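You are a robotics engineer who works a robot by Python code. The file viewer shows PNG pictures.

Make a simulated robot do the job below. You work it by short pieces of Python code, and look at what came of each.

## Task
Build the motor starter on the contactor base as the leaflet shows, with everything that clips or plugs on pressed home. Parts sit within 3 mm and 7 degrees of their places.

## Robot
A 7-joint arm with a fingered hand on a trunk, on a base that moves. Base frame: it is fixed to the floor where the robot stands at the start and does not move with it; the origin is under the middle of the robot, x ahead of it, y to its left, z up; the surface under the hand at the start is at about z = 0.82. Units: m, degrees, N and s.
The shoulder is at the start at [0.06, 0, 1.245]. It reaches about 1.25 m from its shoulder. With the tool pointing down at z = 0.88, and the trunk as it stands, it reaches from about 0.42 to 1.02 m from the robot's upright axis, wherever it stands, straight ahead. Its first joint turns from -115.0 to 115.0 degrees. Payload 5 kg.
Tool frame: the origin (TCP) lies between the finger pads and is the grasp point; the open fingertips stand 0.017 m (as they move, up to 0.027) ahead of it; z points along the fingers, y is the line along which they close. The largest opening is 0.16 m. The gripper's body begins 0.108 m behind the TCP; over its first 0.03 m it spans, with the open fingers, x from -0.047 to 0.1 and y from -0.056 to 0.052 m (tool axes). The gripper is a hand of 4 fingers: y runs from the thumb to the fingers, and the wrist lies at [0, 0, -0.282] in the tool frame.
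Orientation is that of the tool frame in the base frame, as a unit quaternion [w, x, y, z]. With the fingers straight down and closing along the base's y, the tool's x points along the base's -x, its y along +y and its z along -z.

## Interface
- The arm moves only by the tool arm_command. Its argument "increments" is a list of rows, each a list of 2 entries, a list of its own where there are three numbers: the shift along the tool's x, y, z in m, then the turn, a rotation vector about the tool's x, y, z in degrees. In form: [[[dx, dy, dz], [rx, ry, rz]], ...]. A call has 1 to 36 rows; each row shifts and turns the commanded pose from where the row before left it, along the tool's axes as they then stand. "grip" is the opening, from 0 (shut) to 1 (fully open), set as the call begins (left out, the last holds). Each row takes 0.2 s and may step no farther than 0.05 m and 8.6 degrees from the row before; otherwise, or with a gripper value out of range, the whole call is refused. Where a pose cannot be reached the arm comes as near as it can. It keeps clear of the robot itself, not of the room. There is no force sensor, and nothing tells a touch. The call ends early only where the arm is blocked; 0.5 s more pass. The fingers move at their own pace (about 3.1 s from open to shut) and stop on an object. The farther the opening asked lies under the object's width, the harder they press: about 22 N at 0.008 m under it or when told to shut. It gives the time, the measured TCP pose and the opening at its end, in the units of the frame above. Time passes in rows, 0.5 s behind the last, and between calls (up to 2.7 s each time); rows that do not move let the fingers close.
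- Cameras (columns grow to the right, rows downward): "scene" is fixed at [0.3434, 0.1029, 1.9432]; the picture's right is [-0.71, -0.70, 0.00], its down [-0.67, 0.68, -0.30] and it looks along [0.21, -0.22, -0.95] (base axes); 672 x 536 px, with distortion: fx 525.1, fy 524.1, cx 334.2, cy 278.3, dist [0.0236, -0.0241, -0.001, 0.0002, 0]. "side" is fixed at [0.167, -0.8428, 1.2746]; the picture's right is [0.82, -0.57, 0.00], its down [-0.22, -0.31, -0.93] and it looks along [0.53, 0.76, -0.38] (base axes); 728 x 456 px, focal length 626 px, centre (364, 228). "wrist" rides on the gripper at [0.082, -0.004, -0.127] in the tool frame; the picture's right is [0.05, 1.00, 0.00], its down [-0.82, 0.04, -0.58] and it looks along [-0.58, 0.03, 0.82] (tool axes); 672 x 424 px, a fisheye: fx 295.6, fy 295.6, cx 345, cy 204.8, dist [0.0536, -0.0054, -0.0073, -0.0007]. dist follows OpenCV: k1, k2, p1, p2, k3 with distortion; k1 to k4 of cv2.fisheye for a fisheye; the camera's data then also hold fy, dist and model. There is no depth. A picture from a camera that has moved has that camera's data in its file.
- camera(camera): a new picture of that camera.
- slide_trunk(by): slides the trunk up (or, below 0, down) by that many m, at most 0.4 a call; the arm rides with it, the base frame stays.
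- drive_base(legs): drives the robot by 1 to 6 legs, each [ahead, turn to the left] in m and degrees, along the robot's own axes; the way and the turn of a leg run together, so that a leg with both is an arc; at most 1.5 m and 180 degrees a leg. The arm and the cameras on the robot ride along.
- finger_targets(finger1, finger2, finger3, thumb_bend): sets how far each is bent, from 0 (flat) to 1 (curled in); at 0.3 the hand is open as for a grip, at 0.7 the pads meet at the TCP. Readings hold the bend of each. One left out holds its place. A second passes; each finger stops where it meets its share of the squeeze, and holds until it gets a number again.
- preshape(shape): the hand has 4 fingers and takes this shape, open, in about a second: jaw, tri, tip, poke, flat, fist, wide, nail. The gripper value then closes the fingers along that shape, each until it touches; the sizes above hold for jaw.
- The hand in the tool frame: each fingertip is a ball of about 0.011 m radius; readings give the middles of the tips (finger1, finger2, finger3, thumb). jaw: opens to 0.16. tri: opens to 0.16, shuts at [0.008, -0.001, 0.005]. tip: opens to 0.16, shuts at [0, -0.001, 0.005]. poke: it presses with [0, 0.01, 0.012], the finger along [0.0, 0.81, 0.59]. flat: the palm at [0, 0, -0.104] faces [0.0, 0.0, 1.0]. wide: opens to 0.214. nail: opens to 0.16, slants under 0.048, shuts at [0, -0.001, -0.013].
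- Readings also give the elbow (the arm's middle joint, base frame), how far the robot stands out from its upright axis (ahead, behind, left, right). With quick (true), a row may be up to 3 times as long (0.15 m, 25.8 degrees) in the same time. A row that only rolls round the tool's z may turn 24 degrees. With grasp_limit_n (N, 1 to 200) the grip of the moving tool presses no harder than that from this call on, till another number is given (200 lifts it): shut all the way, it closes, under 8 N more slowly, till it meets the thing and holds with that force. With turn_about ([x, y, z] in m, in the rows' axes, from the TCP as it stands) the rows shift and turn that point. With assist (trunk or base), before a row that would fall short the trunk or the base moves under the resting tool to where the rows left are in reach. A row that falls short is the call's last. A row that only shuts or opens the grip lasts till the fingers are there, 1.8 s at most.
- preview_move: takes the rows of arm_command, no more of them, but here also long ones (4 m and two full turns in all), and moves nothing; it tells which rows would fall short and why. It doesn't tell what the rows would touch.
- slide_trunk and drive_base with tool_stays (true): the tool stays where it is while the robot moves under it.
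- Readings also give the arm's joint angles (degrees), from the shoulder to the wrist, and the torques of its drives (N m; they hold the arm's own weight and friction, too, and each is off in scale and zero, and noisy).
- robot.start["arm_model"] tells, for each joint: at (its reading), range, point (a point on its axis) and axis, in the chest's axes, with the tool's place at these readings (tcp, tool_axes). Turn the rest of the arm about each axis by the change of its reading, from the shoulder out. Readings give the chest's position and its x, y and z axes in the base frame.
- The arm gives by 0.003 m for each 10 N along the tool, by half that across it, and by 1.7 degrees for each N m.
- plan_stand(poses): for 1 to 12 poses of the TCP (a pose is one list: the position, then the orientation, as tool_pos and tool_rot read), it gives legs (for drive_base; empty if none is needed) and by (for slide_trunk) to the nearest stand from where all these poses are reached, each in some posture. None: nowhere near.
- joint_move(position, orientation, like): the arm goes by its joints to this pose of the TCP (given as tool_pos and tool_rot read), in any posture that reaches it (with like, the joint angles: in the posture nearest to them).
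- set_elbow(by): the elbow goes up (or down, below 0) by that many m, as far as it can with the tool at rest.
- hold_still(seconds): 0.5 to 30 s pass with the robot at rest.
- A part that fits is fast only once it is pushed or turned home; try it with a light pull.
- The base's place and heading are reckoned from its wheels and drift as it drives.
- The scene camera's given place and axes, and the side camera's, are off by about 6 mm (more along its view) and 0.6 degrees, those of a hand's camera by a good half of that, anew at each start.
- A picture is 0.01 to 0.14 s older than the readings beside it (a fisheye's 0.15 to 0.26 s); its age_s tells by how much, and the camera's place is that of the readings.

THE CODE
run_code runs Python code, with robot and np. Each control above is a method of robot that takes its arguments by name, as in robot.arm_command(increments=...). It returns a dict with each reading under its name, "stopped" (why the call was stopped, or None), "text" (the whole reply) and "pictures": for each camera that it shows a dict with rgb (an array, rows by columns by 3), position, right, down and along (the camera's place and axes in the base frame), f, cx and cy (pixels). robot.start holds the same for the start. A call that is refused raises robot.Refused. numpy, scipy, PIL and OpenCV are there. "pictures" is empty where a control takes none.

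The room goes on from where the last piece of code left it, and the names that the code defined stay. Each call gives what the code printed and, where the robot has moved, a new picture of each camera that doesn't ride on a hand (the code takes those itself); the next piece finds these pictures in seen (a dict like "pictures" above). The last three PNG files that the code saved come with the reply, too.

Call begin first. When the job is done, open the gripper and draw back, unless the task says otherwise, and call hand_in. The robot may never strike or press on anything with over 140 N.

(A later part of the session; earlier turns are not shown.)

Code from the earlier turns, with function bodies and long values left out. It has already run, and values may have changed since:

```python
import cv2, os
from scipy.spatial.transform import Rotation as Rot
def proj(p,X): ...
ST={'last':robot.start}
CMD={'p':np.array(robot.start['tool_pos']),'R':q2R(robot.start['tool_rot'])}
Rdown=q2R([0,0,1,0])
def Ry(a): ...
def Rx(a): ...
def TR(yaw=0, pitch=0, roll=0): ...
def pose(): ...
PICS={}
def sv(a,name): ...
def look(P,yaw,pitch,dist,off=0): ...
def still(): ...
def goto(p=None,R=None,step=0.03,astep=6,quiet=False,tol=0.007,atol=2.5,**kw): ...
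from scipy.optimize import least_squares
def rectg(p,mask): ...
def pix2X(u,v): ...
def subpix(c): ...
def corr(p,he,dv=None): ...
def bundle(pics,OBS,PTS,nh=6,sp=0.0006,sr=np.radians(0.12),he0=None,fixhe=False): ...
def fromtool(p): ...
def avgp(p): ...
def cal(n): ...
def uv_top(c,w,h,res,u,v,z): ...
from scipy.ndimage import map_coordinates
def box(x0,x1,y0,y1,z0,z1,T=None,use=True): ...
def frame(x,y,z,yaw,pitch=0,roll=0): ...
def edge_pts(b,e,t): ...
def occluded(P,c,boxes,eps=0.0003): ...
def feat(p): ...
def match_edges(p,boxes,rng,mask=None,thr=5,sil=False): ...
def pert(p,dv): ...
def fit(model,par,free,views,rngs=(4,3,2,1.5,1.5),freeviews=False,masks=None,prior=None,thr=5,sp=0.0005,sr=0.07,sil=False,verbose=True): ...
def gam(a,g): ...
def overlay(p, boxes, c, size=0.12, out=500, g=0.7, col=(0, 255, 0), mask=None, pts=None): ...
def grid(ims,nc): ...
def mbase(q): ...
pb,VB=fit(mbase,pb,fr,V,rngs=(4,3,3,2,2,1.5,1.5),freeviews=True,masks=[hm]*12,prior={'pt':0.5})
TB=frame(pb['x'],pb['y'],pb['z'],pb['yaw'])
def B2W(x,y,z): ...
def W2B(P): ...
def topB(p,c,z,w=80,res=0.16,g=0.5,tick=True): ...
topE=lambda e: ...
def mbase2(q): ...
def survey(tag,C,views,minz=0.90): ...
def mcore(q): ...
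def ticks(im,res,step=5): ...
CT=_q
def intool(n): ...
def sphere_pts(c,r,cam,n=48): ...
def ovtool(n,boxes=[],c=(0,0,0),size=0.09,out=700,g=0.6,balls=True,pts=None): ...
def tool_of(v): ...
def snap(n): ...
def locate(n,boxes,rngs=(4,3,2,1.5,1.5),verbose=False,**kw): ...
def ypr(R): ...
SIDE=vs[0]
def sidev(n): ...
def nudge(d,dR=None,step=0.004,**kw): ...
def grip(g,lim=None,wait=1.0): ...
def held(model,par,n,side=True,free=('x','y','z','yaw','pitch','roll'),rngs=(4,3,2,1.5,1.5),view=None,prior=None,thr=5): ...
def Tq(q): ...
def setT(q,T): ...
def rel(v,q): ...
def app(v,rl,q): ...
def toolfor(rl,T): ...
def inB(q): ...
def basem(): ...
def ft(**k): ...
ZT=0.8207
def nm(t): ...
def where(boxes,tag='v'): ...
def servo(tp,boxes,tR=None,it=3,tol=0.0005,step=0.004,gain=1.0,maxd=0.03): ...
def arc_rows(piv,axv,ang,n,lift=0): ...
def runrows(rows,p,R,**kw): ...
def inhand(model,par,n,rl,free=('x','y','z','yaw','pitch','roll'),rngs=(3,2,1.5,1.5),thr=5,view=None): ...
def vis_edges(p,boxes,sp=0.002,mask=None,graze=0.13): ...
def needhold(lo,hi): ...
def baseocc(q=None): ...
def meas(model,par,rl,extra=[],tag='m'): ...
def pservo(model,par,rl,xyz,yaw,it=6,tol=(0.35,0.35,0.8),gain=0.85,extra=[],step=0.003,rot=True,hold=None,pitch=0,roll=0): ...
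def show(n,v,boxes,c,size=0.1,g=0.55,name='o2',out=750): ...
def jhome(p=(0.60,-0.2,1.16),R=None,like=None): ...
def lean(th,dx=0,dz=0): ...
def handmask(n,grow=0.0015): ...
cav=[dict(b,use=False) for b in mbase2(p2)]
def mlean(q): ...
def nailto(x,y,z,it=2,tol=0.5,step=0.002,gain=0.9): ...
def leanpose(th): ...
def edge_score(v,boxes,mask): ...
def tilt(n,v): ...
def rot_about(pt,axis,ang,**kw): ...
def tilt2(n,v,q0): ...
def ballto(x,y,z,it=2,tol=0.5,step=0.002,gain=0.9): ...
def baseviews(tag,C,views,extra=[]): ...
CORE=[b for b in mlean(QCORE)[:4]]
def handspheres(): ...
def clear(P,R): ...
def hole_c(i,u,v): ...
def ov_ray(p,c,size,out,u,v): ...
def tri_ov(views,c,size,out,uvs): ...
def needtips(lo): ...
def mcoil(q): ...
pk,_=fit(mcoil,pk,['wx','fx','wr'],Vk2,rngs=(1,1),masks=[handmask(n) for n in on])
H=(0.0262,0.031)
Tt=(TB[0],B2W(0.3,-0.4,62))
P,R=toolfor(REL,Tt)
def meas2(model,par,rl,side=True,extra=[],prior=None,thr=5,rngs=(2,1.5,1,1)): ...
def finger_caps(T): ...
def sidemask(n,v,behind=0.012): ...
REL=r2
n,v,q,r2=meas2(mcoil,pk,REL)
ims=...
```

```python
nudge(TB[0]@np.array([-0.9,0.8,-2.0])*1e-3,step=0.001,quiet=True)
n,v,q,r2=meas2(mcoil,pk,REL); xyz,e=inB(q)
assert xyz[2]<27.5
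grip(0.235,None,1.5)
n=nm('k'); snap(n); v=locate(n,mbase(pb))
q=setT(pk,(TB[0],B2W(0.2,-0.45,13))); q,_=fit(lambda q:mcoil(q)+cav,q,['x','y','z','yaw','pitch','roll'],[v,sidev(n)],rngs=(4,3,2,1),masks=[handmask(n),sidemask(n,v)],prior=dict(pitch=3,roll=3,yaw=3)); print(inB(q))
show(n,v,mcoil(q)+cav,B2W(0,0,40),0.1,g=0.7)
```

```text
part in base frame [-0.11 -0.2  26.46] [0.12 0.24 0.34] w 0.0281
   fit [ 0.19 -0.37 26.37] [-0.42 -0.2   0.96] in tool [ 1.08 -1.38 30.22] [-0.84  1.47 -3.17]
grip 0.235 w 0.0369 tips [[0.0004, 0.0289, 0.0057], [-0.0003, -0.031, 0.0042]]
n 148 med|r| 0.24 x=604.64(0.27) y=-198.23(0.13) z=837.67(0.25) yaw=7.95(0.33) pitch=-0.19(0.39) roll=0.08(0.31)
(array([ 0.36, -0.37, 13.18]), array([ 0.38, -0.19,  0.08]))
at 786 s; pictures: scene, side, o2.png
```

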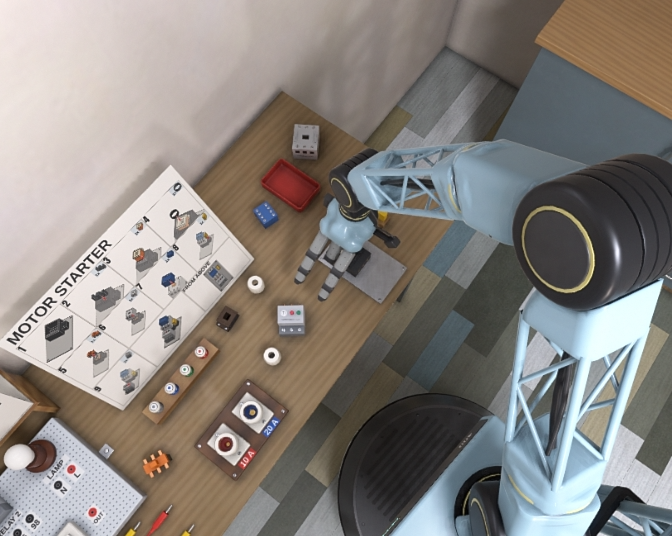

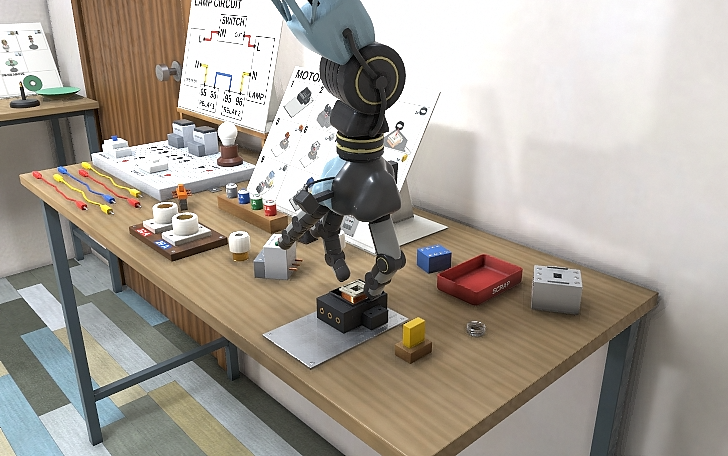

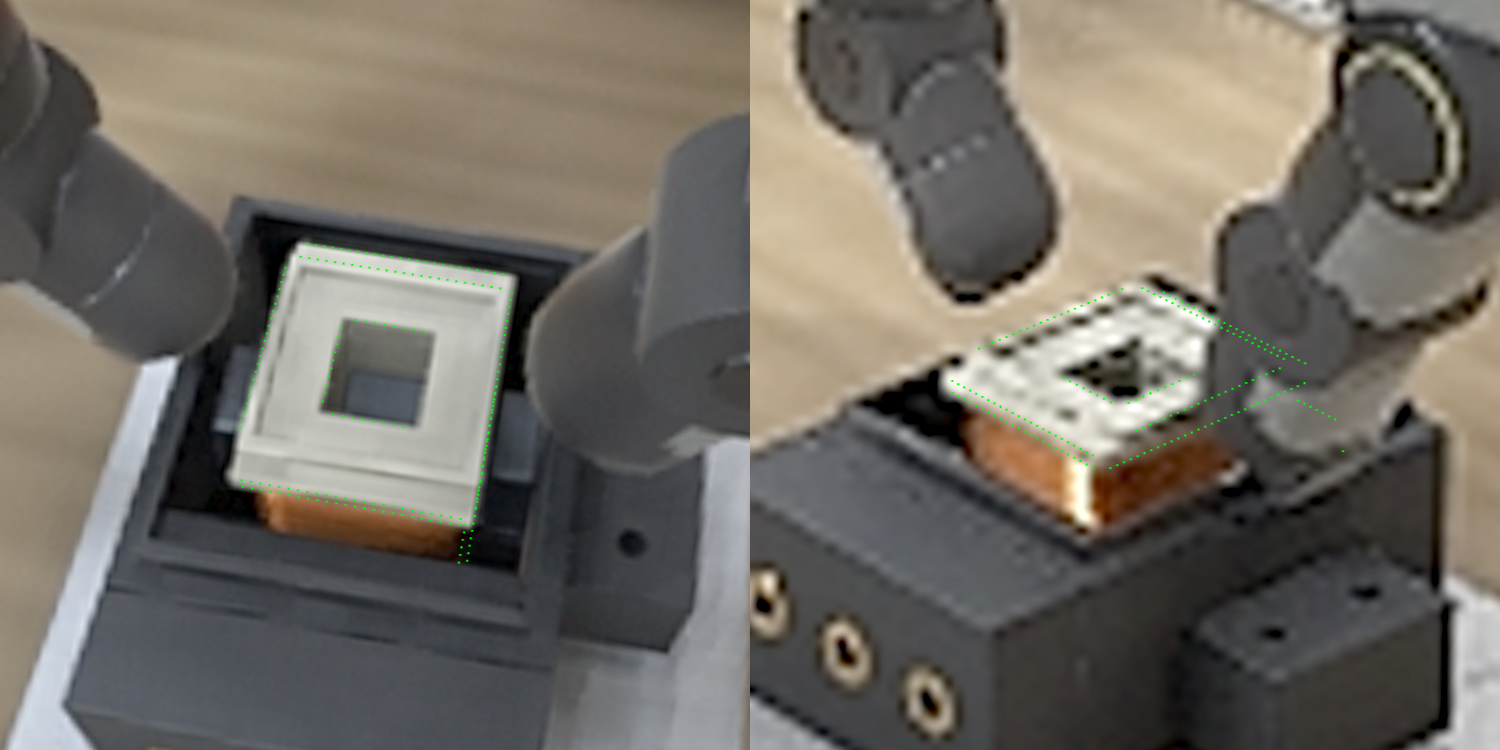

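```python
QCOIL=dict(q); COIL=mcoil(QCOIL)
nudge([0,0,0.06],step=0.012); robot.preshape(shape='jaw'); ST['last']=robot.hold_still(seconds=3)
Cs=np.array([0.707,-0.325,0.827])
sn=survey('spr',Cs,[(8,-32,0.2),(8,8,0.2),(-40,5,0.2),(-82,-30,0.2),(-82,12,0.2),(-130,8,0.2)],minz=0.89)
Vs=[cal(n) for n in sn]
sv(grid([overlay(v,[],Cs,0.05,400,g=1) for v in Vs]+[overlay(sidev(n),[],Cs,0.05,400,g=1)],4),'o')
```

```text
t 787.5 pos [ 0.6044 -0.1984  0.9418] err mm [-0.2 -0.3 -0.6] rot err [0.35 0.3  0.16] w 0.0369 stop None
at 805 s; pictures: scene, side, o.png
```

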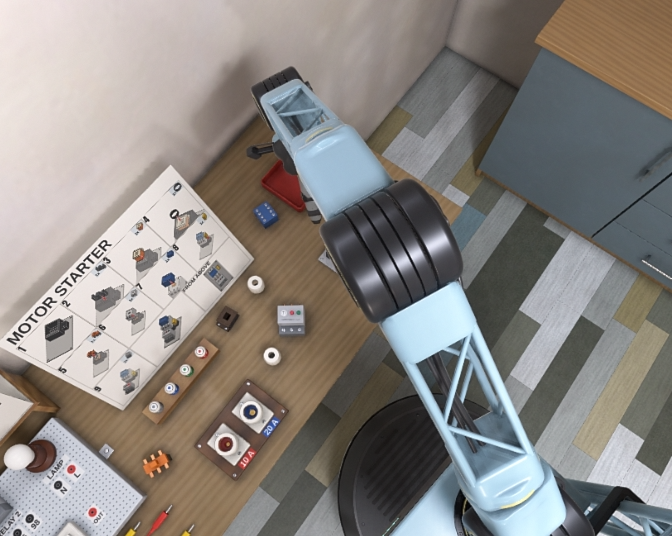

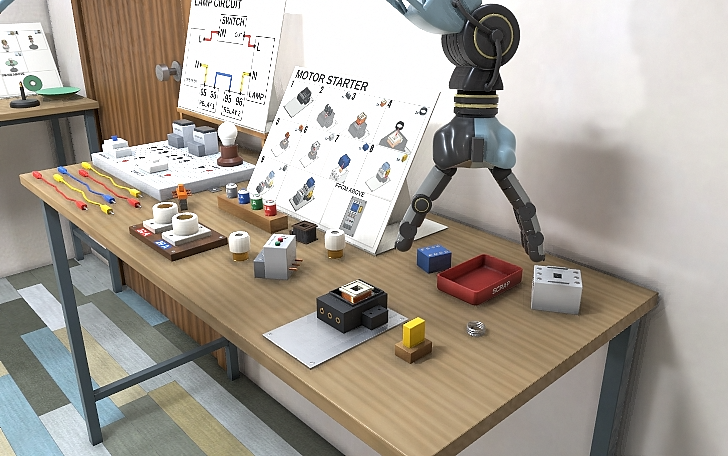

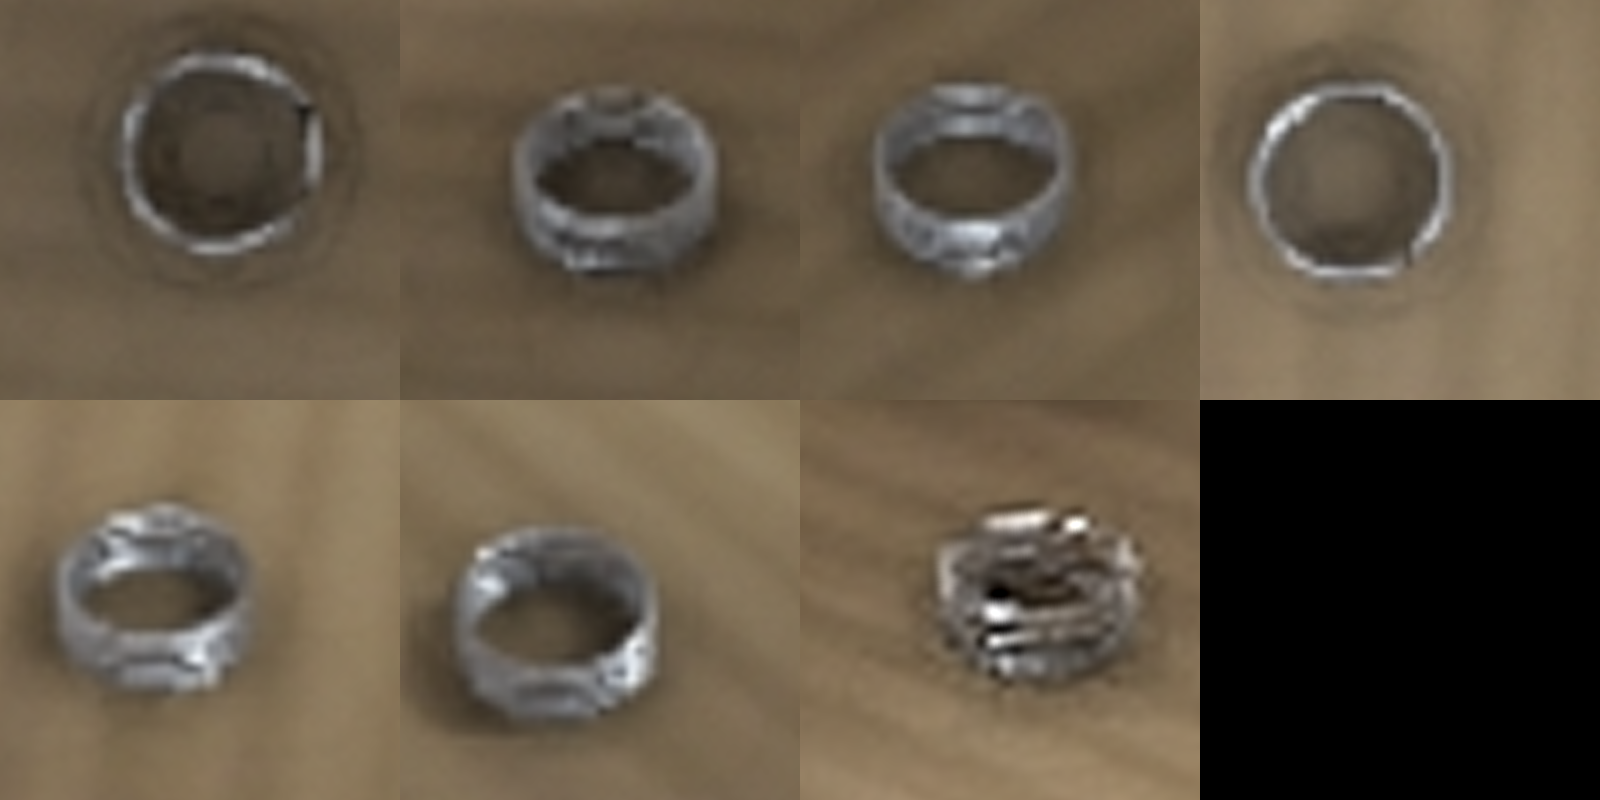

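```python
def ringsil(v,c,r,h,R=np.eye(3),n=72,inner=False):
    t=np.linspace(0,2*np.pi,n,endpoint=False); rad=np.c_[np.cos(t),np.sin(t),0*t]@R.T; ax=R[:,2]
    d=v['position']-c; d=d-ax*(d@ax); near=((rad@d)>r)
    return c+rad*r+np.outer(np.where(near!=inner,0,h),ax),rad,near
def greymap(v):
    a=v['rgb'].astype(np.float32); return cv2.GaussianBlur(a,(0,0),0.5)
def ringfit(views,c,r,h,free=(0,1,3,4),masks=None,R=np.eye(3),rngs=(3,2,1.5,1.5)):
    x=np.r_[np.array(c)*1e3,r,h].astype(float); free=list(free)
    for rng in rngs:
        obs=[]
        for j,v in enumerate(views):
            P,rad,near=ringsil(v,x[:3]*1e-3,x[3]*1e-3,x[4]*1e-3,R); uv=proj(v,P); tg=proj(v,P+np.cross(R[:,2],rad)*1e-4)-uv; nn=np.c_[tg[:,1],-tg[:,0]]; nn/=np.linalg.norm(nn,axis=1)[:,None]
            nn*=np.sign((nn*(proj(v,P+rad*1e-4)-uv)).sum(1))[:,None]
            s=np.arange(-rng-.5,rng+.51,0.25); Q=uv[:,None]+nn[:,None]*s[None,:,None]; F=greymap(v); G=F[...,2]-0.62*F[...,0]
            pr=map_coordinates(G,[Q[...,1],Q[...,0]],order=1); g=pr[:,:-4]-pr[:,4:]; k=g.argmax(1); ok=(k>0)&(k<len(s)-5)&(g.max(1)>3)
            if masks is not None and masks[j] is not None: ok&=masks[j][uv[:,1].astype(int),uv[:,0].astype(int)]==0
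            obs.append((ok,uv+nn*s[2:-2][k][:,None],nn,near))
        def f(y):
            z=x.copy(); z[free]=y; out=[]
            for v,(ok,U,nn,near) in zip(views,obs):
                t=np.linspace(0,2*np.pi,72,endpoint=False); rad=np.c_[np.cos(t),np.sin(t),0*t]@R.T
                P=z[:3]*1e-3+rad*z[3]*1e-3+np.outer(np.where(near,0,z[4]*1e-3),R[:,2]); out.append(((proj(v,P)-U)*nn).sum(1)[ok])
            return np.hstack(out)
        so=least_squares(f,x[free],loss='soft_l1',f_scale=0.4); x[free]=so.x
    print('ring',x.round(2),'n',len(so.fun),'med',np.median(abs(so.fun)).round(2)); return x
Vs2=[locate(n,mbase(pb)) for n in sn]
xs=ringfit(Vs2,[0.7095,-0.328,ZT],12.5,9,free=(0,1,2,3,4))
xs=ringfit(Vs2,[0.7095,-0.328,ZT],12.5,9,free=(0,1,3,4))
def ringpts(x,R=np.eye(3)):
    t=np.linspace(0,2*np.pi,36,endpoint=False); rad=np.c_[np.cos(t),np.sin(t),0*t]@R.T
    return np.vstack([x[:3]*1e-3+rad*x[3]*1e-3,x[:3]*1e-3+rad*x[3]*1e-3+R[:,2]*x[4]*1e-3])
sv(grid([overlay(v,[],Cs,0.05,400,g=1,pts=ringpts(xs)) for v in Vs2]+[overlay(sidev(n),[],Cs,0.05,400,g=1,pts=ringpts(xs))],4),'o')
```

```text
ring [ 713.12 -325.97  822.23   12.44    8.11] n 427 med 0.26
ring [ 713.12 -326.06  820.7    12.18   10.  ] n 418 med 0.26
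at 805 s; pictures: o.png
```

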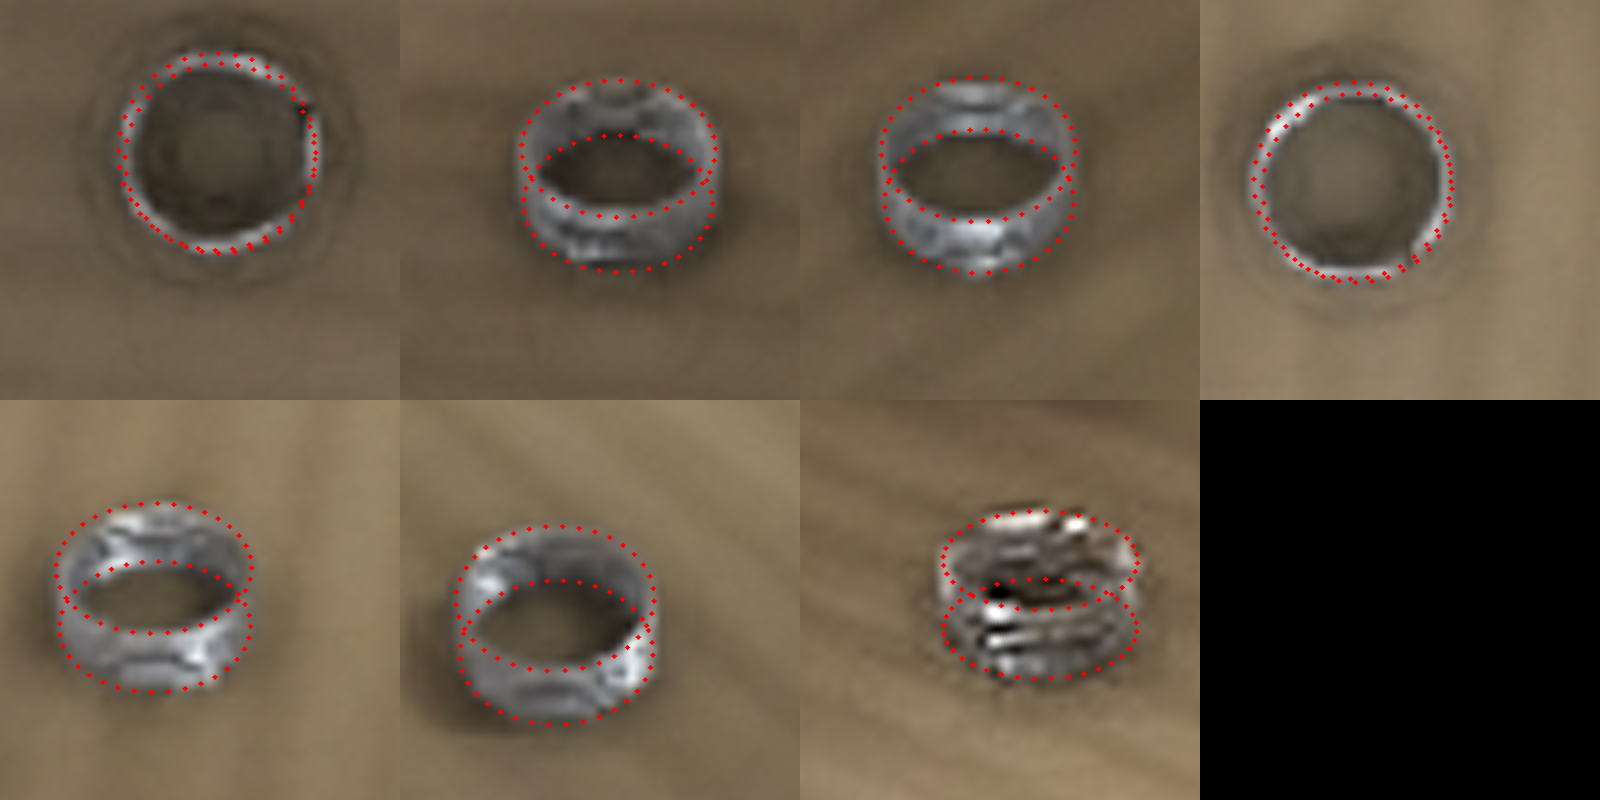

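```python
goto([0.70,-0.32,0.94],TR(-60,0),astep=8); goto([0.713,-0.326,0.92],TR(7.6,0),astep=8)
robot.preshape(shape='nail'); grip(0.215,5,3); print(ST['last']['fingertips'])
Ps=np.array([xs[0]*1e-3,xs[1]*1e-3,ZT])
goto(Ps+[0,0,0.025],step=0.012)
def ringwhere(x0,free=(0,1),R=np.eye(3),side=False):
    n=nm('s'); v=snap(n); x=ringfit([v]+([sidev(n)] if side else []),x0[:3]*1e-3,x0[3],x0[4],free=free,masks=[handmask(n,0.0008),None],R=R); P,Rr=tool_of(v); print('   tool',P,'ring in tool',((x[:3]*1e-3-P)@Rr*1000).round(2),'w',ST['last']['gripper_width']); return n,v,x,P,Rr
for zt in (0.014,0.004,0.0008,0.0008):
    n,v,x,P,R=ringwhere(xs); d=np.r_[x[:2]*1e-3+R[:2,:]@np.array([0,0.0003,0])-P[:2],ZT+zt-P[2]]; nudge(d,step=0.004,quiet=True)
n,v,x,P,R=ringwhere(xs); print(ST['last']['fingertips'])
sv(grid([overlay(v,[],Ps+[0,0,0.008],0.08,600,g=0.8,pts=ringpts(x)),overlay(sidev(n),[],Ps+[0,0,0.008],0.08,600,g=0.8,pts=ringpts(x))],2),'o')
```

```text
t 807.2 pos [ 0.6992 -0.3214  0.9391] err mm [-0.8 -1.4 -0.9] rot err [ 0.2  -0.11 -0.  ] w 0.1596 stop None
 t 810.2 pos [ 0.7119 -0.3275  0.9198] err mm [-1.1 -1.5 -0.2] rot err [ 0.11  0.12 -0.15] w 0.1596 stop None
grip 0.215 w 0.0335 tips [[0.0, 0.0268, -0.0109], [0.0008, -0.03, -0.013]]
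[[0.0297, 0.1241, -0.0136], [0.0, 0.0268, -0.0109], [-0.0298, 0.1252, -0.0148], [0.0008, -0.03, -0.013]]
 t 819.6 pos [ 0.7118 -0.3268  0.8444] err mm [-1.3 -0.7 -1.3] rot err [ 0.22  0.13 -0.15] w 0.0335 stop None
ring [ 713.42 -326.25  820.7    12.18   10.  ] n 67 med 0.49
   tool [ 0.7115 -0.3268  0.8446] ring in tool [-2.01  0.24 23.9 ] w 0.0335
ring [ 713.36 -324.62  820.7    12.18   10.  ] n 64 med 0.45
   tool [ 0.7142 -0.3256  0.8361] ring in tool [ 0.69  1.07 15.37] w 0.0335
ring [ 713.   -326.05  820.7    12.18   10.  ] n 55 med 0.35
   tool [ 0.7141 -0.3239  0.8244] ring in tool [ 1.33 -2.02  3.72] w 0.0335
ring [ 712.63 -325.74  820.7    12.18   10.  ] n 52 med 0.3
   tool [ 0.7135 -0.325   0.8212] ring in tool [ 0.95 -0.59  0.47] w 0.0335
ring [ 713.18 -326.56  820.7    12.18   10.  ] n 62 med 0.61
   tool [ 0.7122 -0.3275  0.8212] ring in tool [-1.09  0.8   0.49] w 0.0335
[[0.0297, 0.1241, -0.0136], [0.0, 0.0268, -0.0109], [-0.0298, 0.1252, -0.0148], [0.0008, -0.03, -0.013]]
at 825 s; pictures: scene, side, o.png
```

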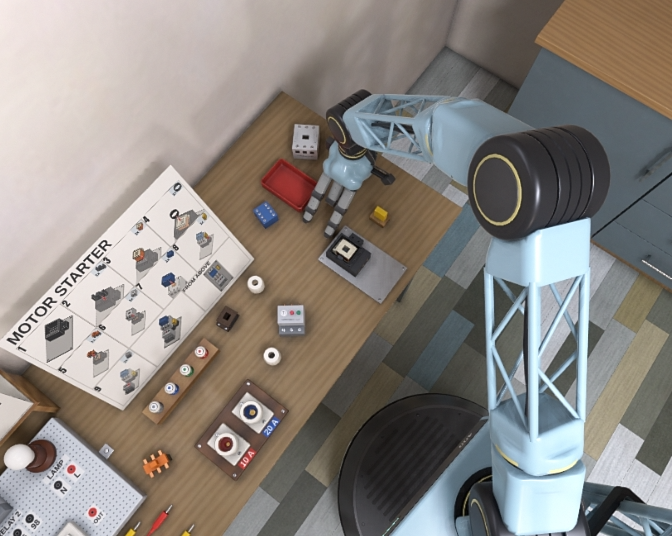

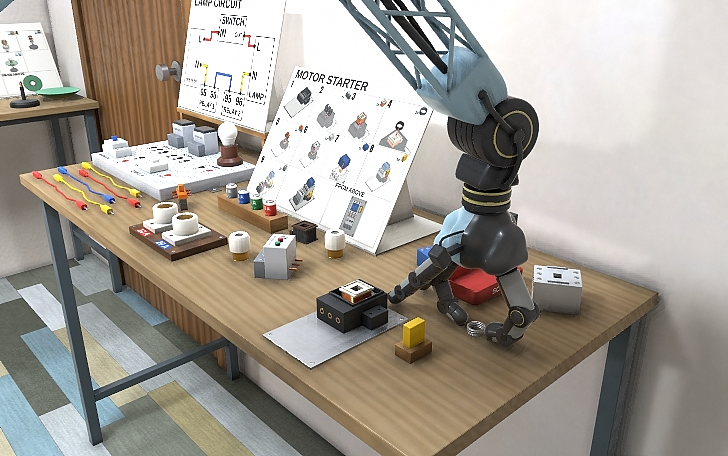

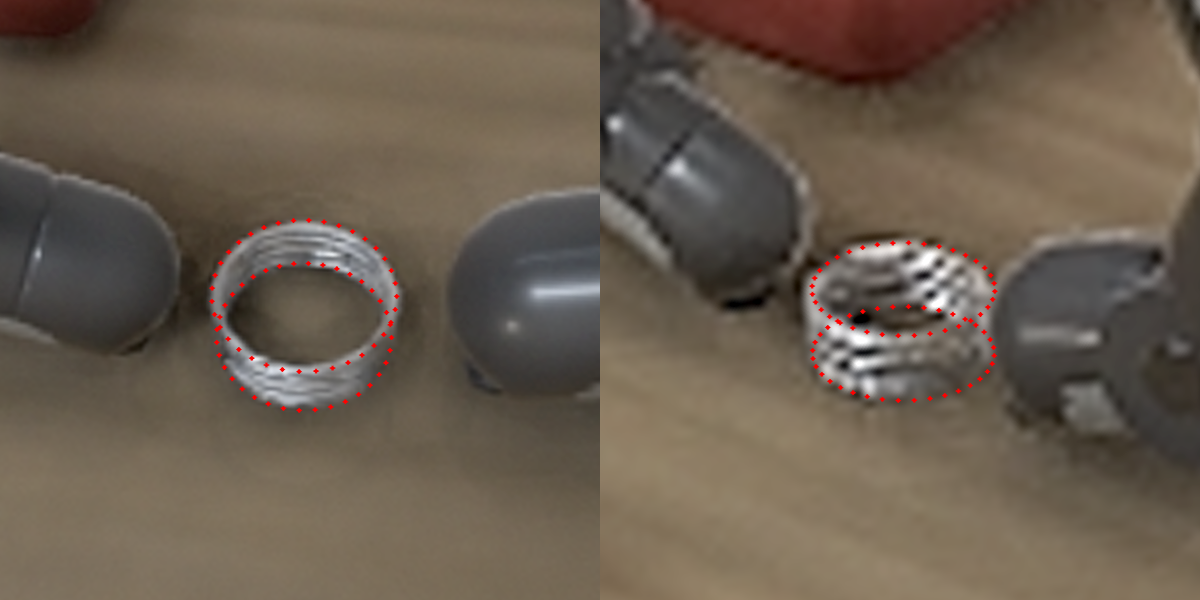

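```python
for i in range(3):
    r_=(x[:3]*1e-3-P)@R
    if abs(r_[0])<0.0005 and abs(r_[1]+0.0003)<0.0008: break
    d=R@np.array([r_[0],r_[1]+0.0003,0])*0.6; nudge([d[0],d[1],0],quiet=True); n,v,x,P,R=ringwhere(xs)
grip(0,5,2.5); print(ST['last']['fingertips'])
n,v,x,P,R=ringwhere(xs); ims=[overlay(v,[],Ps+[0,0,0.008],0.06,500,g=0.8),overlay(sidev(n),[],Ps+[0,0,0.008],0.06,500,g=0.8)]
nudge([0,0,0.004],step=0.004)
for k in range(2):
    ST['last']=robot.hold_still(seconds=1+6*k); x1=x.copy(); x1[2]+=3.5
    n,v,x2,P,R=ringwhere(x1,free=(0,1,2),side=True); print(ST['last']['fingertips'])
    ims+=[overlay(v,[],Ps+[0,0,0.008],0.06,500,g=0.8),overlay(sidev(n),[],Ps+[0,0,0.008],0.06,500,g=0.8)]
sv(grid(ims[::2]+ims[1::2],3),'o')
```

```text
ring [ 713.72 -325.82  820.7    12.18   10.  ] n 49 med 0.25
   tool [ 0.7138 -0.3261  0.8211] ring in tool [0.01 0.29 0.39] w 0.0335
grip 0 w 0.0162 tips [[0.0003, 0.0166, -0.0122], [-0.0009, -0.0235, -0.014]]
[[0.0304, 0.1113, -0.0033], [0.0003, 0.0166, -0.0122], [-0.0306, 0.1083, -0.0025], [-0.0009, -0.0235, -0.014]]
ring [ 712.06 -325.77  820.7    12.18   10.  ] n 16 med 0.25
   tool [ 0.7135 -0.3251  0.8243] ring in tool [ 1.56 -0.55  3.62] w 0.0162
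 t 831.1 pos [ 0.7116 -0.3257  0.8268] err mm [-1.1 -0.3  1. ] rot err [ 0.93 -0.17 -0.15] w 0.0161 stop None
ring [ 712.97 -328.28  825.73   12.18   10.  ] n 87 med 0.36
   tool [ 0.7117 -0.3251  0.8265] ring in tool [-0.88 -3.29  0.67] w 0.016
[[0.0303, 0.1055, -0.0017], [0.0003, 0.0166, -0.0122], [-0.0307, 0.1053, 0.0001], [-0.0009, -0.0235, -0.014]]
ring [ 713.09 -328.26  825.66   12.18   10.  ] n 93 med 0.35
   tool [ 0.7117 -0.3251  0.8265] ring in tool [-1.01 -3.29  0.74] w 0.016
[[0.0303, 0.1055, -0.0017], [0.0003, 0.0166, -0.0122], [-0.0307, 0.1053, 0.0001], [-0.0009, -0.0235, -0.014]]
at 840 s; pictures: scene, side, o.png
```

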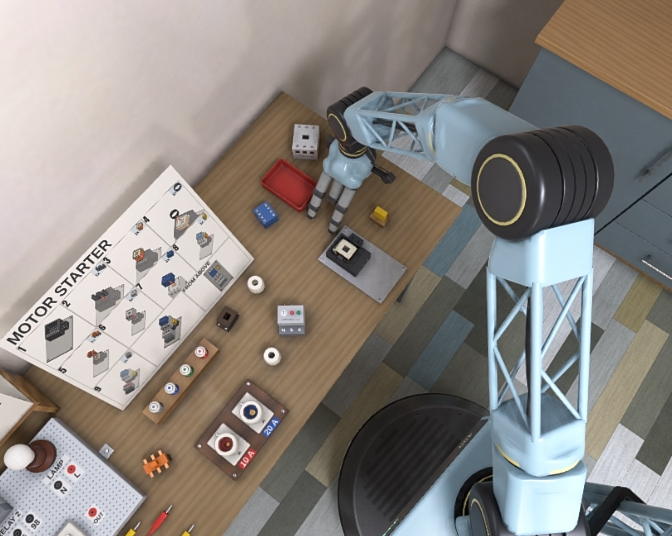

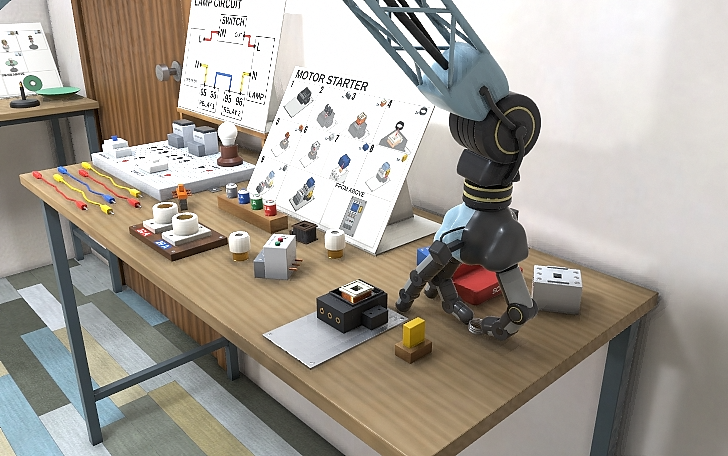

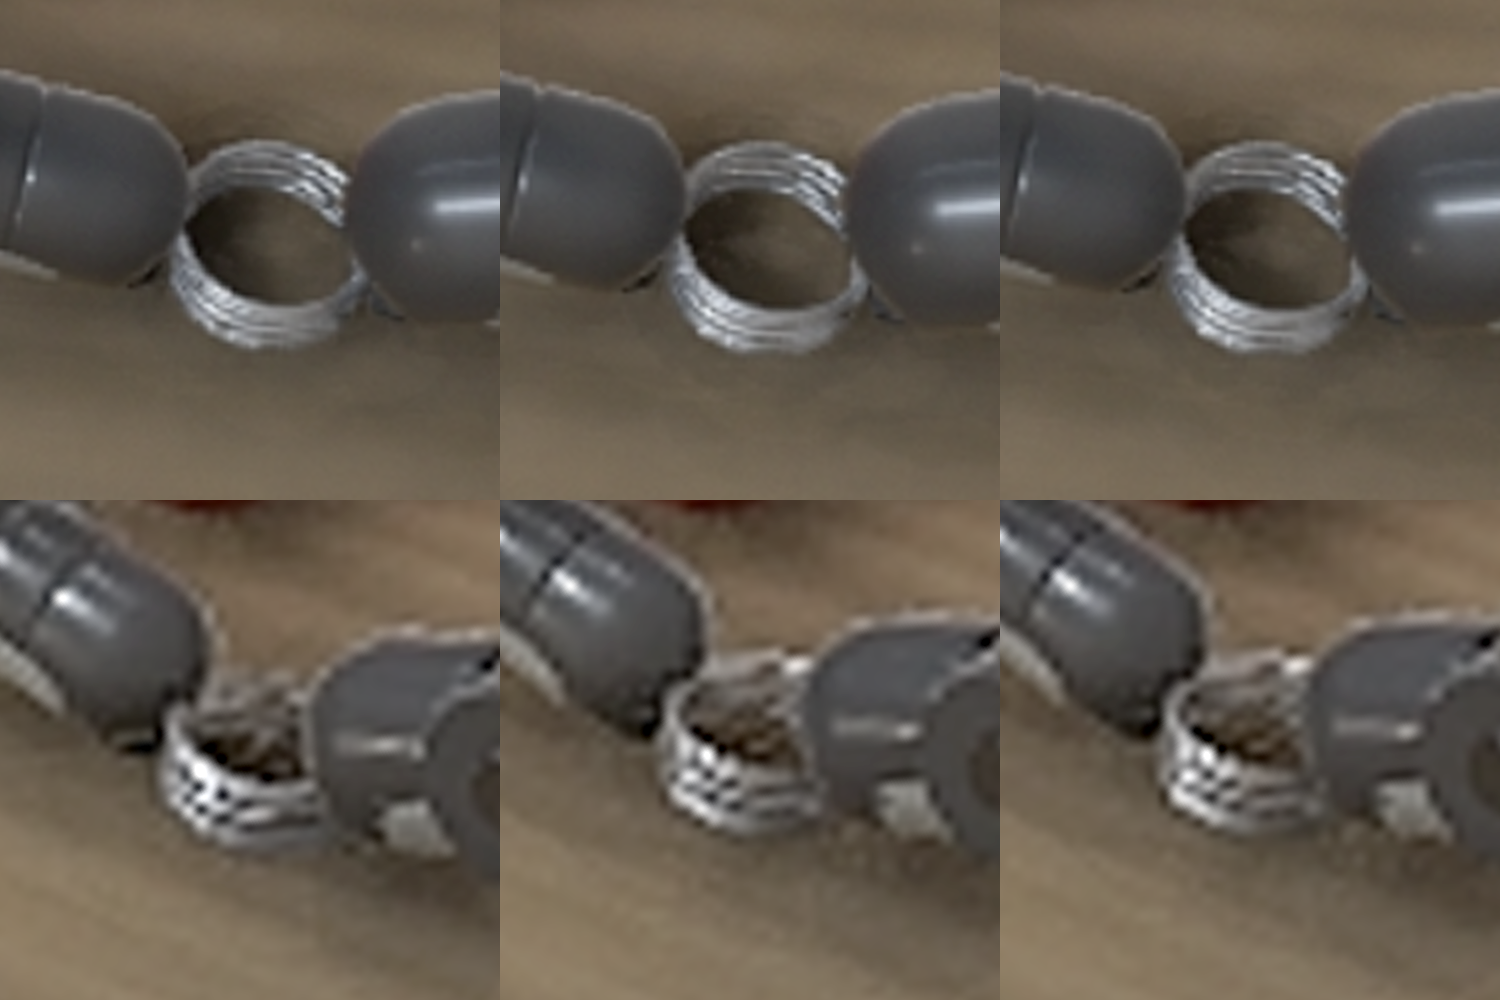

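```python
print(ST['last']['gripper_width'],ST['last']['fingertips'],pose()[0],CMD['p'])
nudge([0,0,0.006],step=0.003,quiet=True); nudge([0,0,0.006],step=0.003,quiet=True)
r=robot.hold_still(seconds=4); ST['last']=r; print(r['gripper_width'],r['fingertips'],pose()[0])
n=nm('s'); v=snap(n); P,Rr=tool_of(v); print(P,ypr(Rr))
c=P+Rr@np.array([-1,-3.3,0.7])*1e-3
xx=np.r_[c*1e3,12.18,10]
sv(grid([overlay(v,[],c,0.07,750,g=0.55,pts=ringpts(xx)),overlay(sidev(n),[],c,0.07,750,g=0.55,pts=ringpts(xx))],2),'o2')
```

```text
0.016 [[0.0303, 0.1055, -0.0017], [0.0003, 0.0166, -0.0122], [-0.0307, 0.1053, 0.0001], [-0.0009, -0.0235, -0.014]] [ 0.7115 -0.3253  0.8273] [ 0.7127 -0.3254  0.8258]
0.016 [[0.0301, 0.1026, 0.0023], [0.0003, 0.0166, -0.0122], [-0.0302, 0.0996, 0.0021], [-0.0009, -0.0235, -0.014]] [ 0.7132 -0.3271  0.837 ]
[ 0.7132 -0.3266  0.8374] [ 7.5021 -0.0061  0.2044]
at 846 s; pictures: scene, side, o2.png
```

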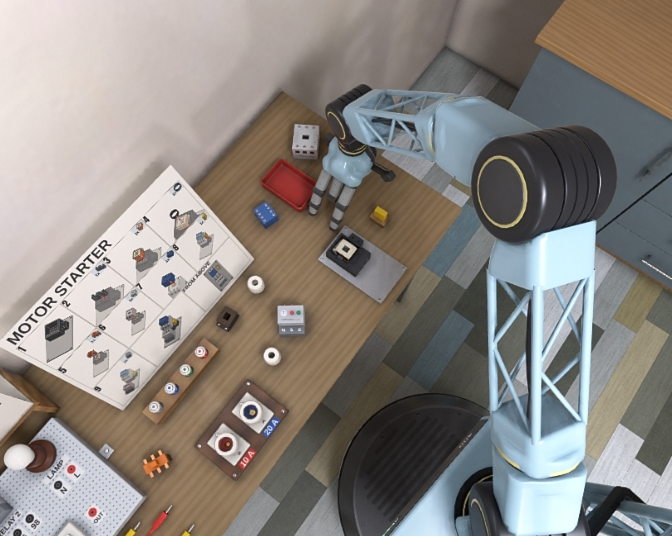

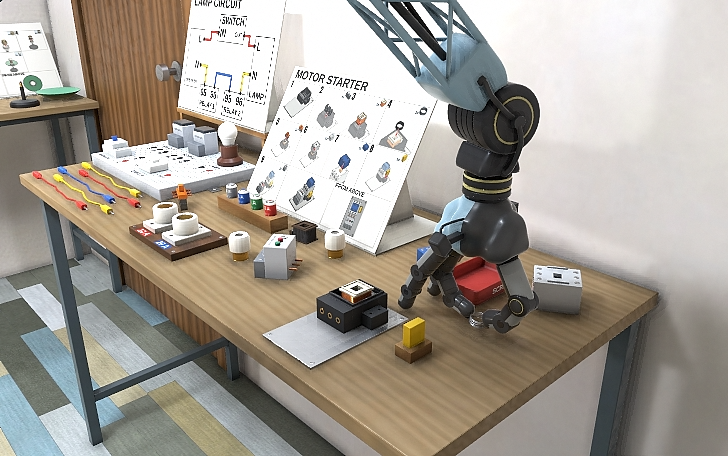

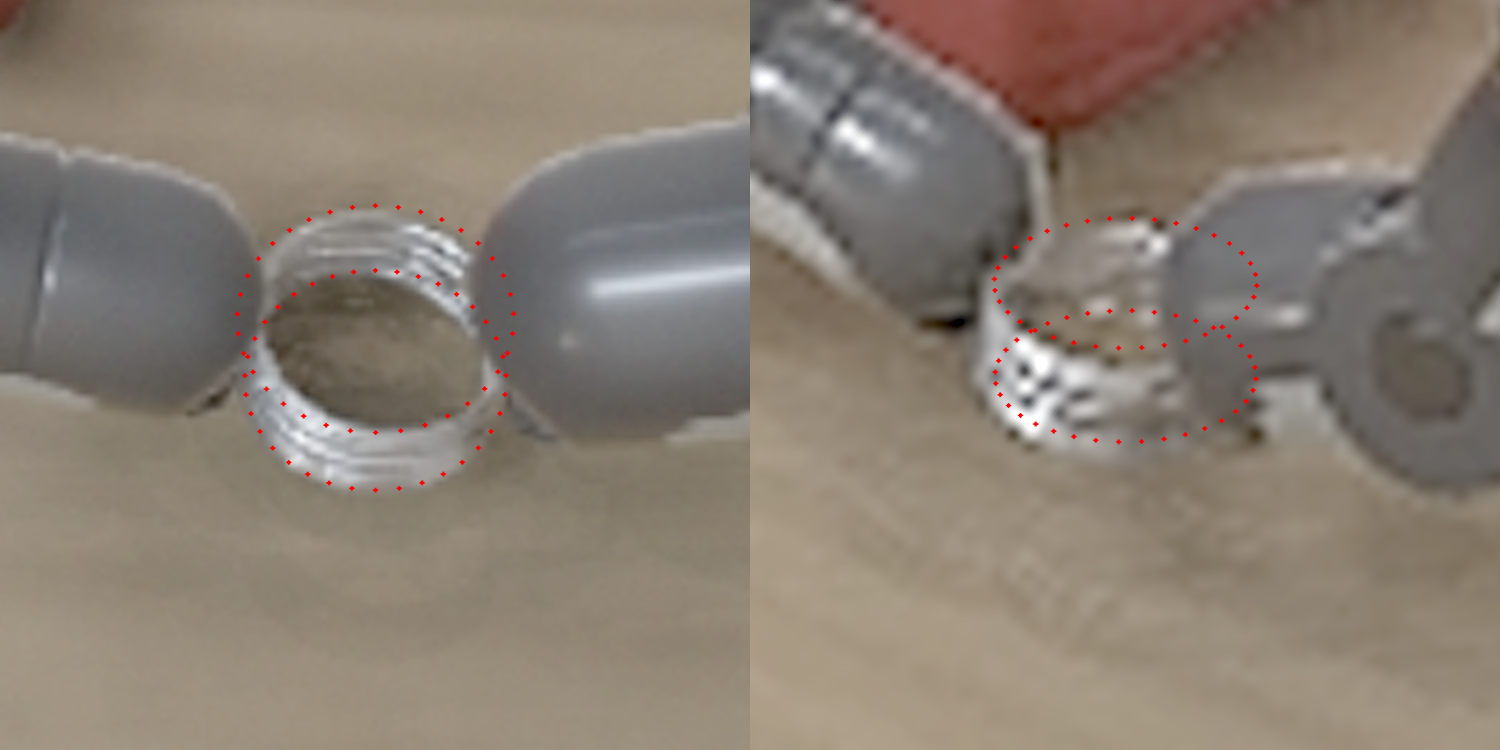

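```python
def vrays(p,c,size,out,uv):
    c=np.array(c,float); al=c-p['position']; al/=np.linalg.norm(al)
    rt=np.cross(al,[0,0,1.]) if abs(al[2])<0.95 else -np.array(p['right']); rt=rt-al*(rt@al); rt/=np.linalg.norm(rt); dn=np.cross(al,rt)
    uv=np.array(uv,float); X=c+np.outer((uv[:,0]-out/2)*size/out,rt)+np.outer((uv[:,1]-out/2)*size/out,dn); d=X-p['position']; return d/np.linalg.norm(d,axis=1)[:,None]
sd=sidev(n)
OBS=[(v,[(280,252),(310,225),(365,210),(420,222),(468,253)],1,1),(v,[(248,380),(270,435),(320,472),(390,490),(440,478),(480,440),(497,400)],0,1),
(v,[(272,300),(300,280),(350,272),(400,280),(450,305),(478,335)],0,0),(v,[(265,345),(290,385),(340,415),(400,428),(450,420),(480,395)],1,0)]
RAYS=[(p['position'],vrays(p,c,0.07,750,uv),t,o) for p,uv,t,o in OBS]
def f(x):
    R=Rr@Rdown@Ry(x[3])@Rx(x[4]); C=P+Rr@x[:3]*1e-3; out=[]
    for o,d,t,ou in RAYS:
        c0=C+R[:,2]*t*0.010; s=((c0-o)@R[:,2])/(d@R[:,2]); X=o+d*s[:,None]; out.append(np.linalg.norm(X-c0,axis=1)*1e3-(12.2 if ou else x[5]))
    return np.r_[np.hstack(out),(x[2]-2)*0.03]
so=least_squares(f,[-1,-3.3,1,0,0,10.5]); print(so.x.round(2),so.fun.round(2))
x=so.x; Rring=Rr@Rdown@Ry(x[3])@Rx(x[4]); C=P+Rr@x[:3]*1e-3; xx=np.r_[C*1e3,12.2,10]
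sv(grid([overlay(v,[],c,0.07,750,g=0.55,pts=ringpts(xx,Rring)),overlay(sidev(n),[],c,0.07,750,g=0.55,pts=ringpts(xx,Rring))],2),'o2')
```

```text
[-4.13 -2.73  5.56  0.88  9.03 12.19] [-0.37 -0.03  0.16 -0.36 -0.86 -0.26  0.04  0.02  0.53  0.54  0.18  0.41  0.37  0.57  0.18 -0.    0.14  0.19 -0.19  0.02 -0.23 -0.17 -0.13 -0.75  0.11]
at 846 s; pictures: o2.png
```

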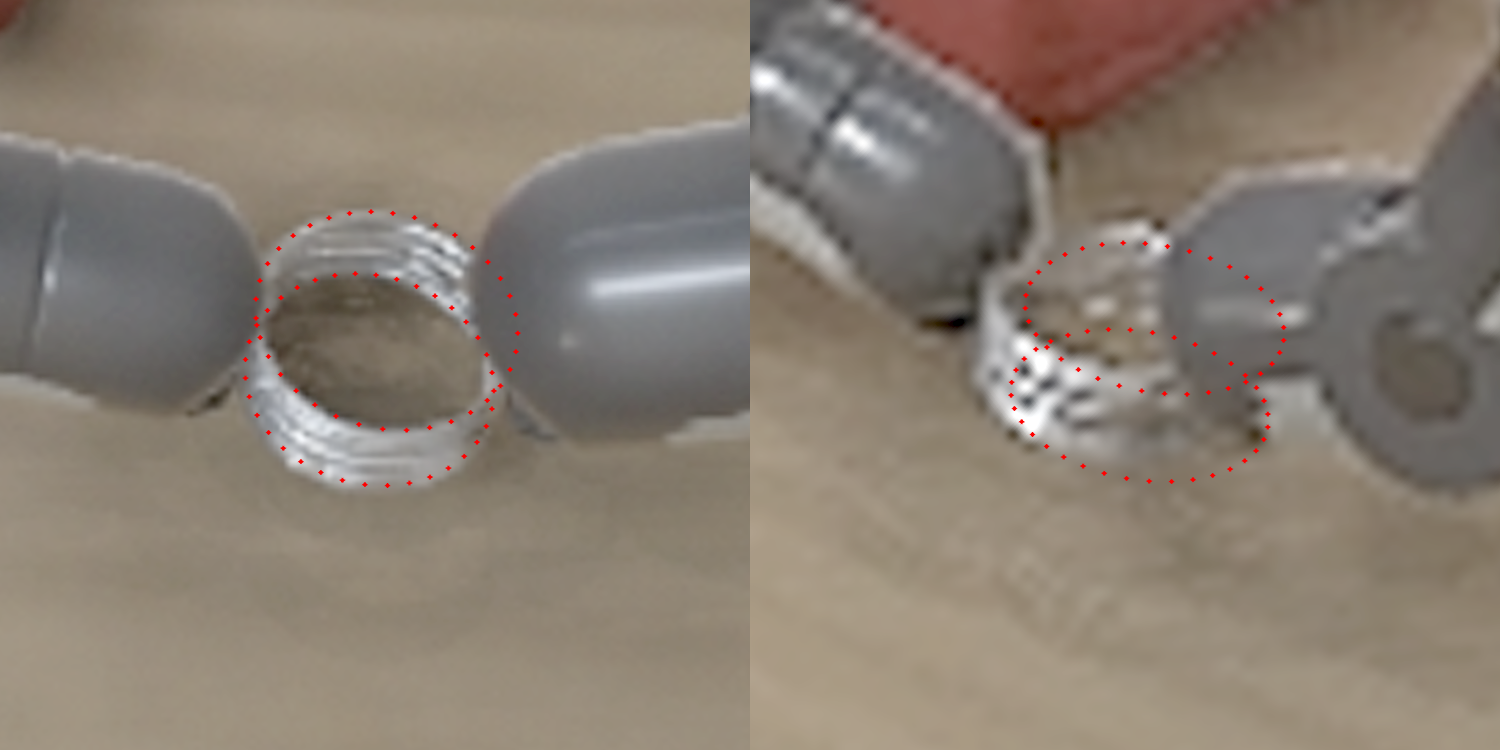

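```python
n0=n
r=robot.hold_still(seconds=10); ST['last']=r; print(r['gripper_width'],r['fingertips'])
n=nm('s'); v=snap(n)
def crop(n,c=(345,215),w=60,s=6):
    im=PICS[n]['rgb'][c[1]-w:c[1]+w,c[0]-w:c[0]+w]; return gam(cv2.resize(im,None,fx=s,fy=s,interpolation=cv2.INTER_CUBIC),0.6)
u=proj(CT,np.array([-1.5,-2.7,-3])*1e-3)[0].round().astype(int); print(u)
sv(grid([crop(n0,u,45,8),crop(n,u,45,8)],2),'o2')
a=PICS[n0]['rgb'][u[1]-30:u[1]+30,u[0]-22:u[0]+22].mean(2).astype(np.float32); b=PICS[n]['rgb'][u[1]-30:u[1]+30,u[0]-22:u[0]+22].mean(2).astype(np.float32)
print(cv2.phaseCorrelate(a,b))
```

```text
0.016 [[0.0301, 0.1026, 0.0023], [0.0003, 0.0166, -0.0122], [-0.0302, 0.0996, 0.0021], [-0.0009, -0.0235, -0.014]]
[341 196]
((0.4430616499409936, -0.025617604342144773), 0.9901671215339943)
at 857 s; pictures: scene, side, o2.png
```

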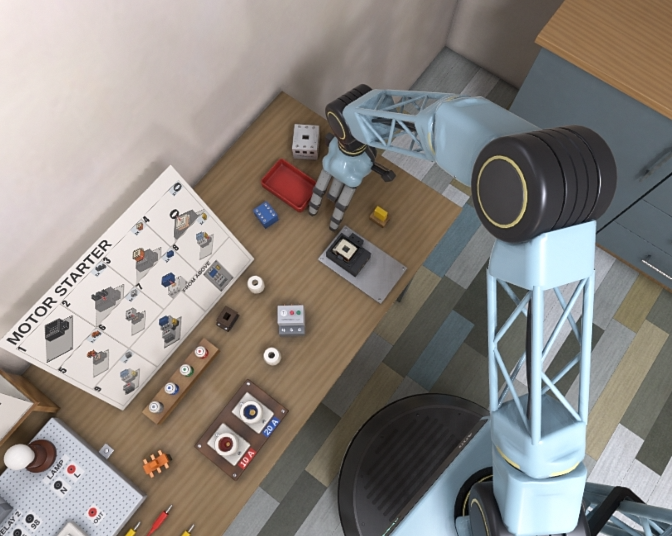

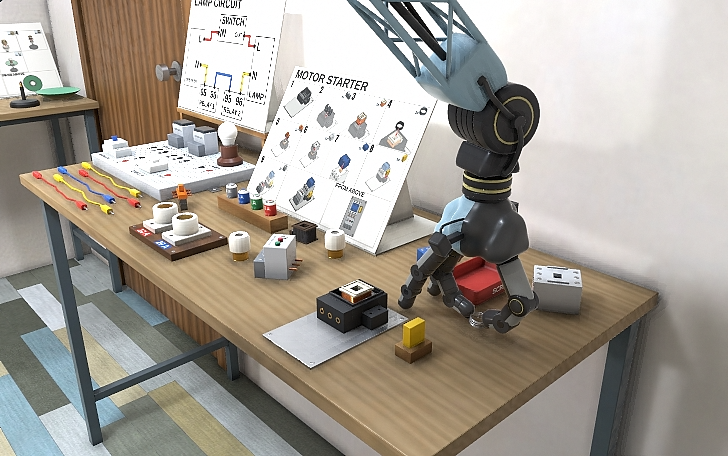

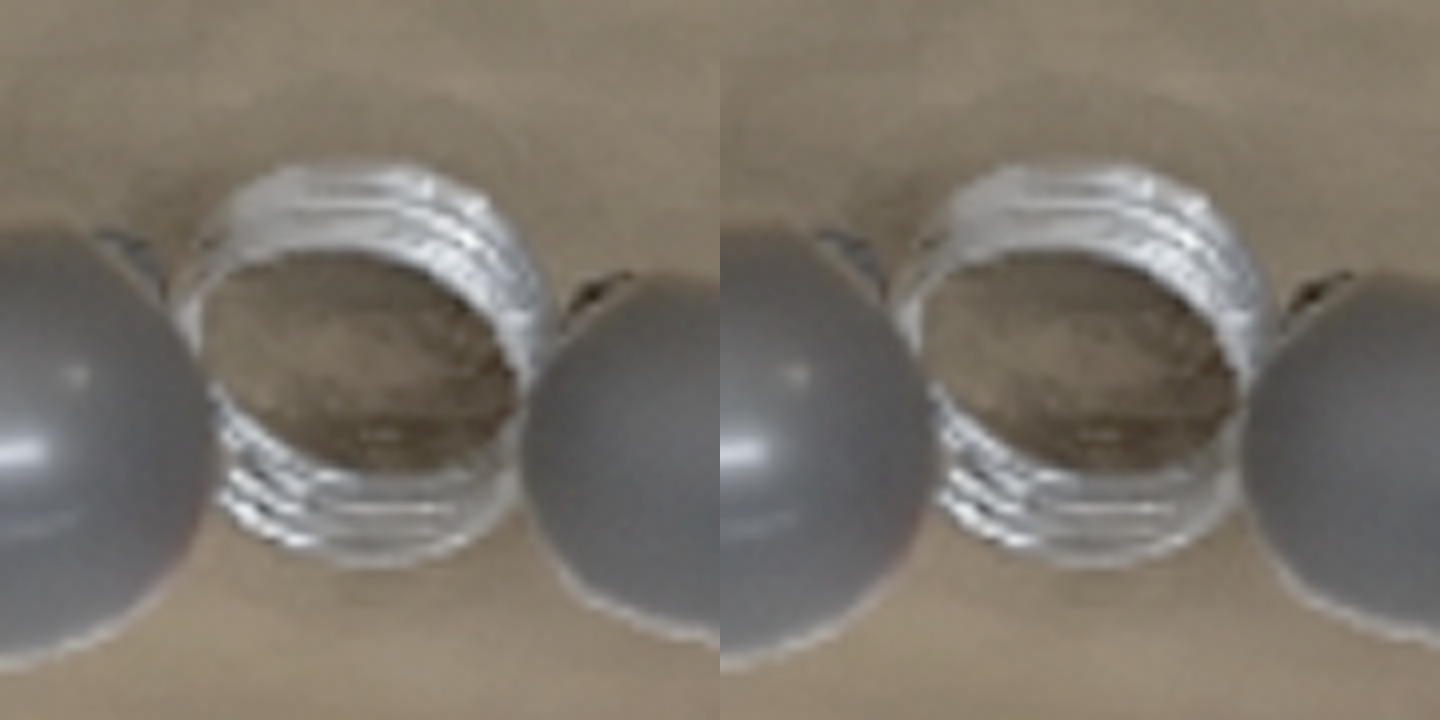

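```python
goto([CMD['p'][0],CMD['p'][1],0.895],step=0.006,quiet=True); needhold(0.0145,0.0175)
tp=B2W(0.36,-0.37,70); print(tp)
goto([0.66,-0.25,0.895],step=0.007,quiet=True); needhold(0.0145,0.0175)
goto(tp+np.array([-0.001,0.003,0]),step=0.007,quiet=True); needhold(0.0145,0.0175)
EX=[dict(b,use=False) for b in mcoil(QCOIL)]
n,v,P,Rr=where(mbase(pb)+EX); print(W2B(P),ypr(Rr),ST['last']['gripper_width'],ST['last']['fingertips'])
RREL=(Rdown@Ry(0.9)@Rx(9),np.array([-1.5,-2.7,1.5])*1e-3)
def ringnow(v,rl):
    P,Rr=tool_of(v); return np.r_[(P+Rr@rl[1])*1e3,12.2,10],Rr@rl[0]
xx,Rg=ringnow(v,RREL); c=B2W(0,0,55)
sv(grid([overlay(v,mbase(pb)+mcoil(QCOIL),c,0.09,750,g=0.55,pts=ringpts(xx,Rg)),overlay(sidev(n),mbase(pb)+mcoil(QCOIL),c,0.09,750,g=0.55,pts=ringpts(xx,Rg))],2),'o2')
```

```text
[ 0.6046 -0.1982  0.8945]
[-1.6639  0.7274 70.2498] [ 7.5241 -0.0806  0.2345] 0.016 [[0.0301, 0.1026, 0.0023], [0.0003, 0.0166, -0.0122], [-0.0302, 0.0996, 0.0021], [-0.0009, -0.0235, -0.014]]
at 865 s; pictures: scene, side, o2.png
```

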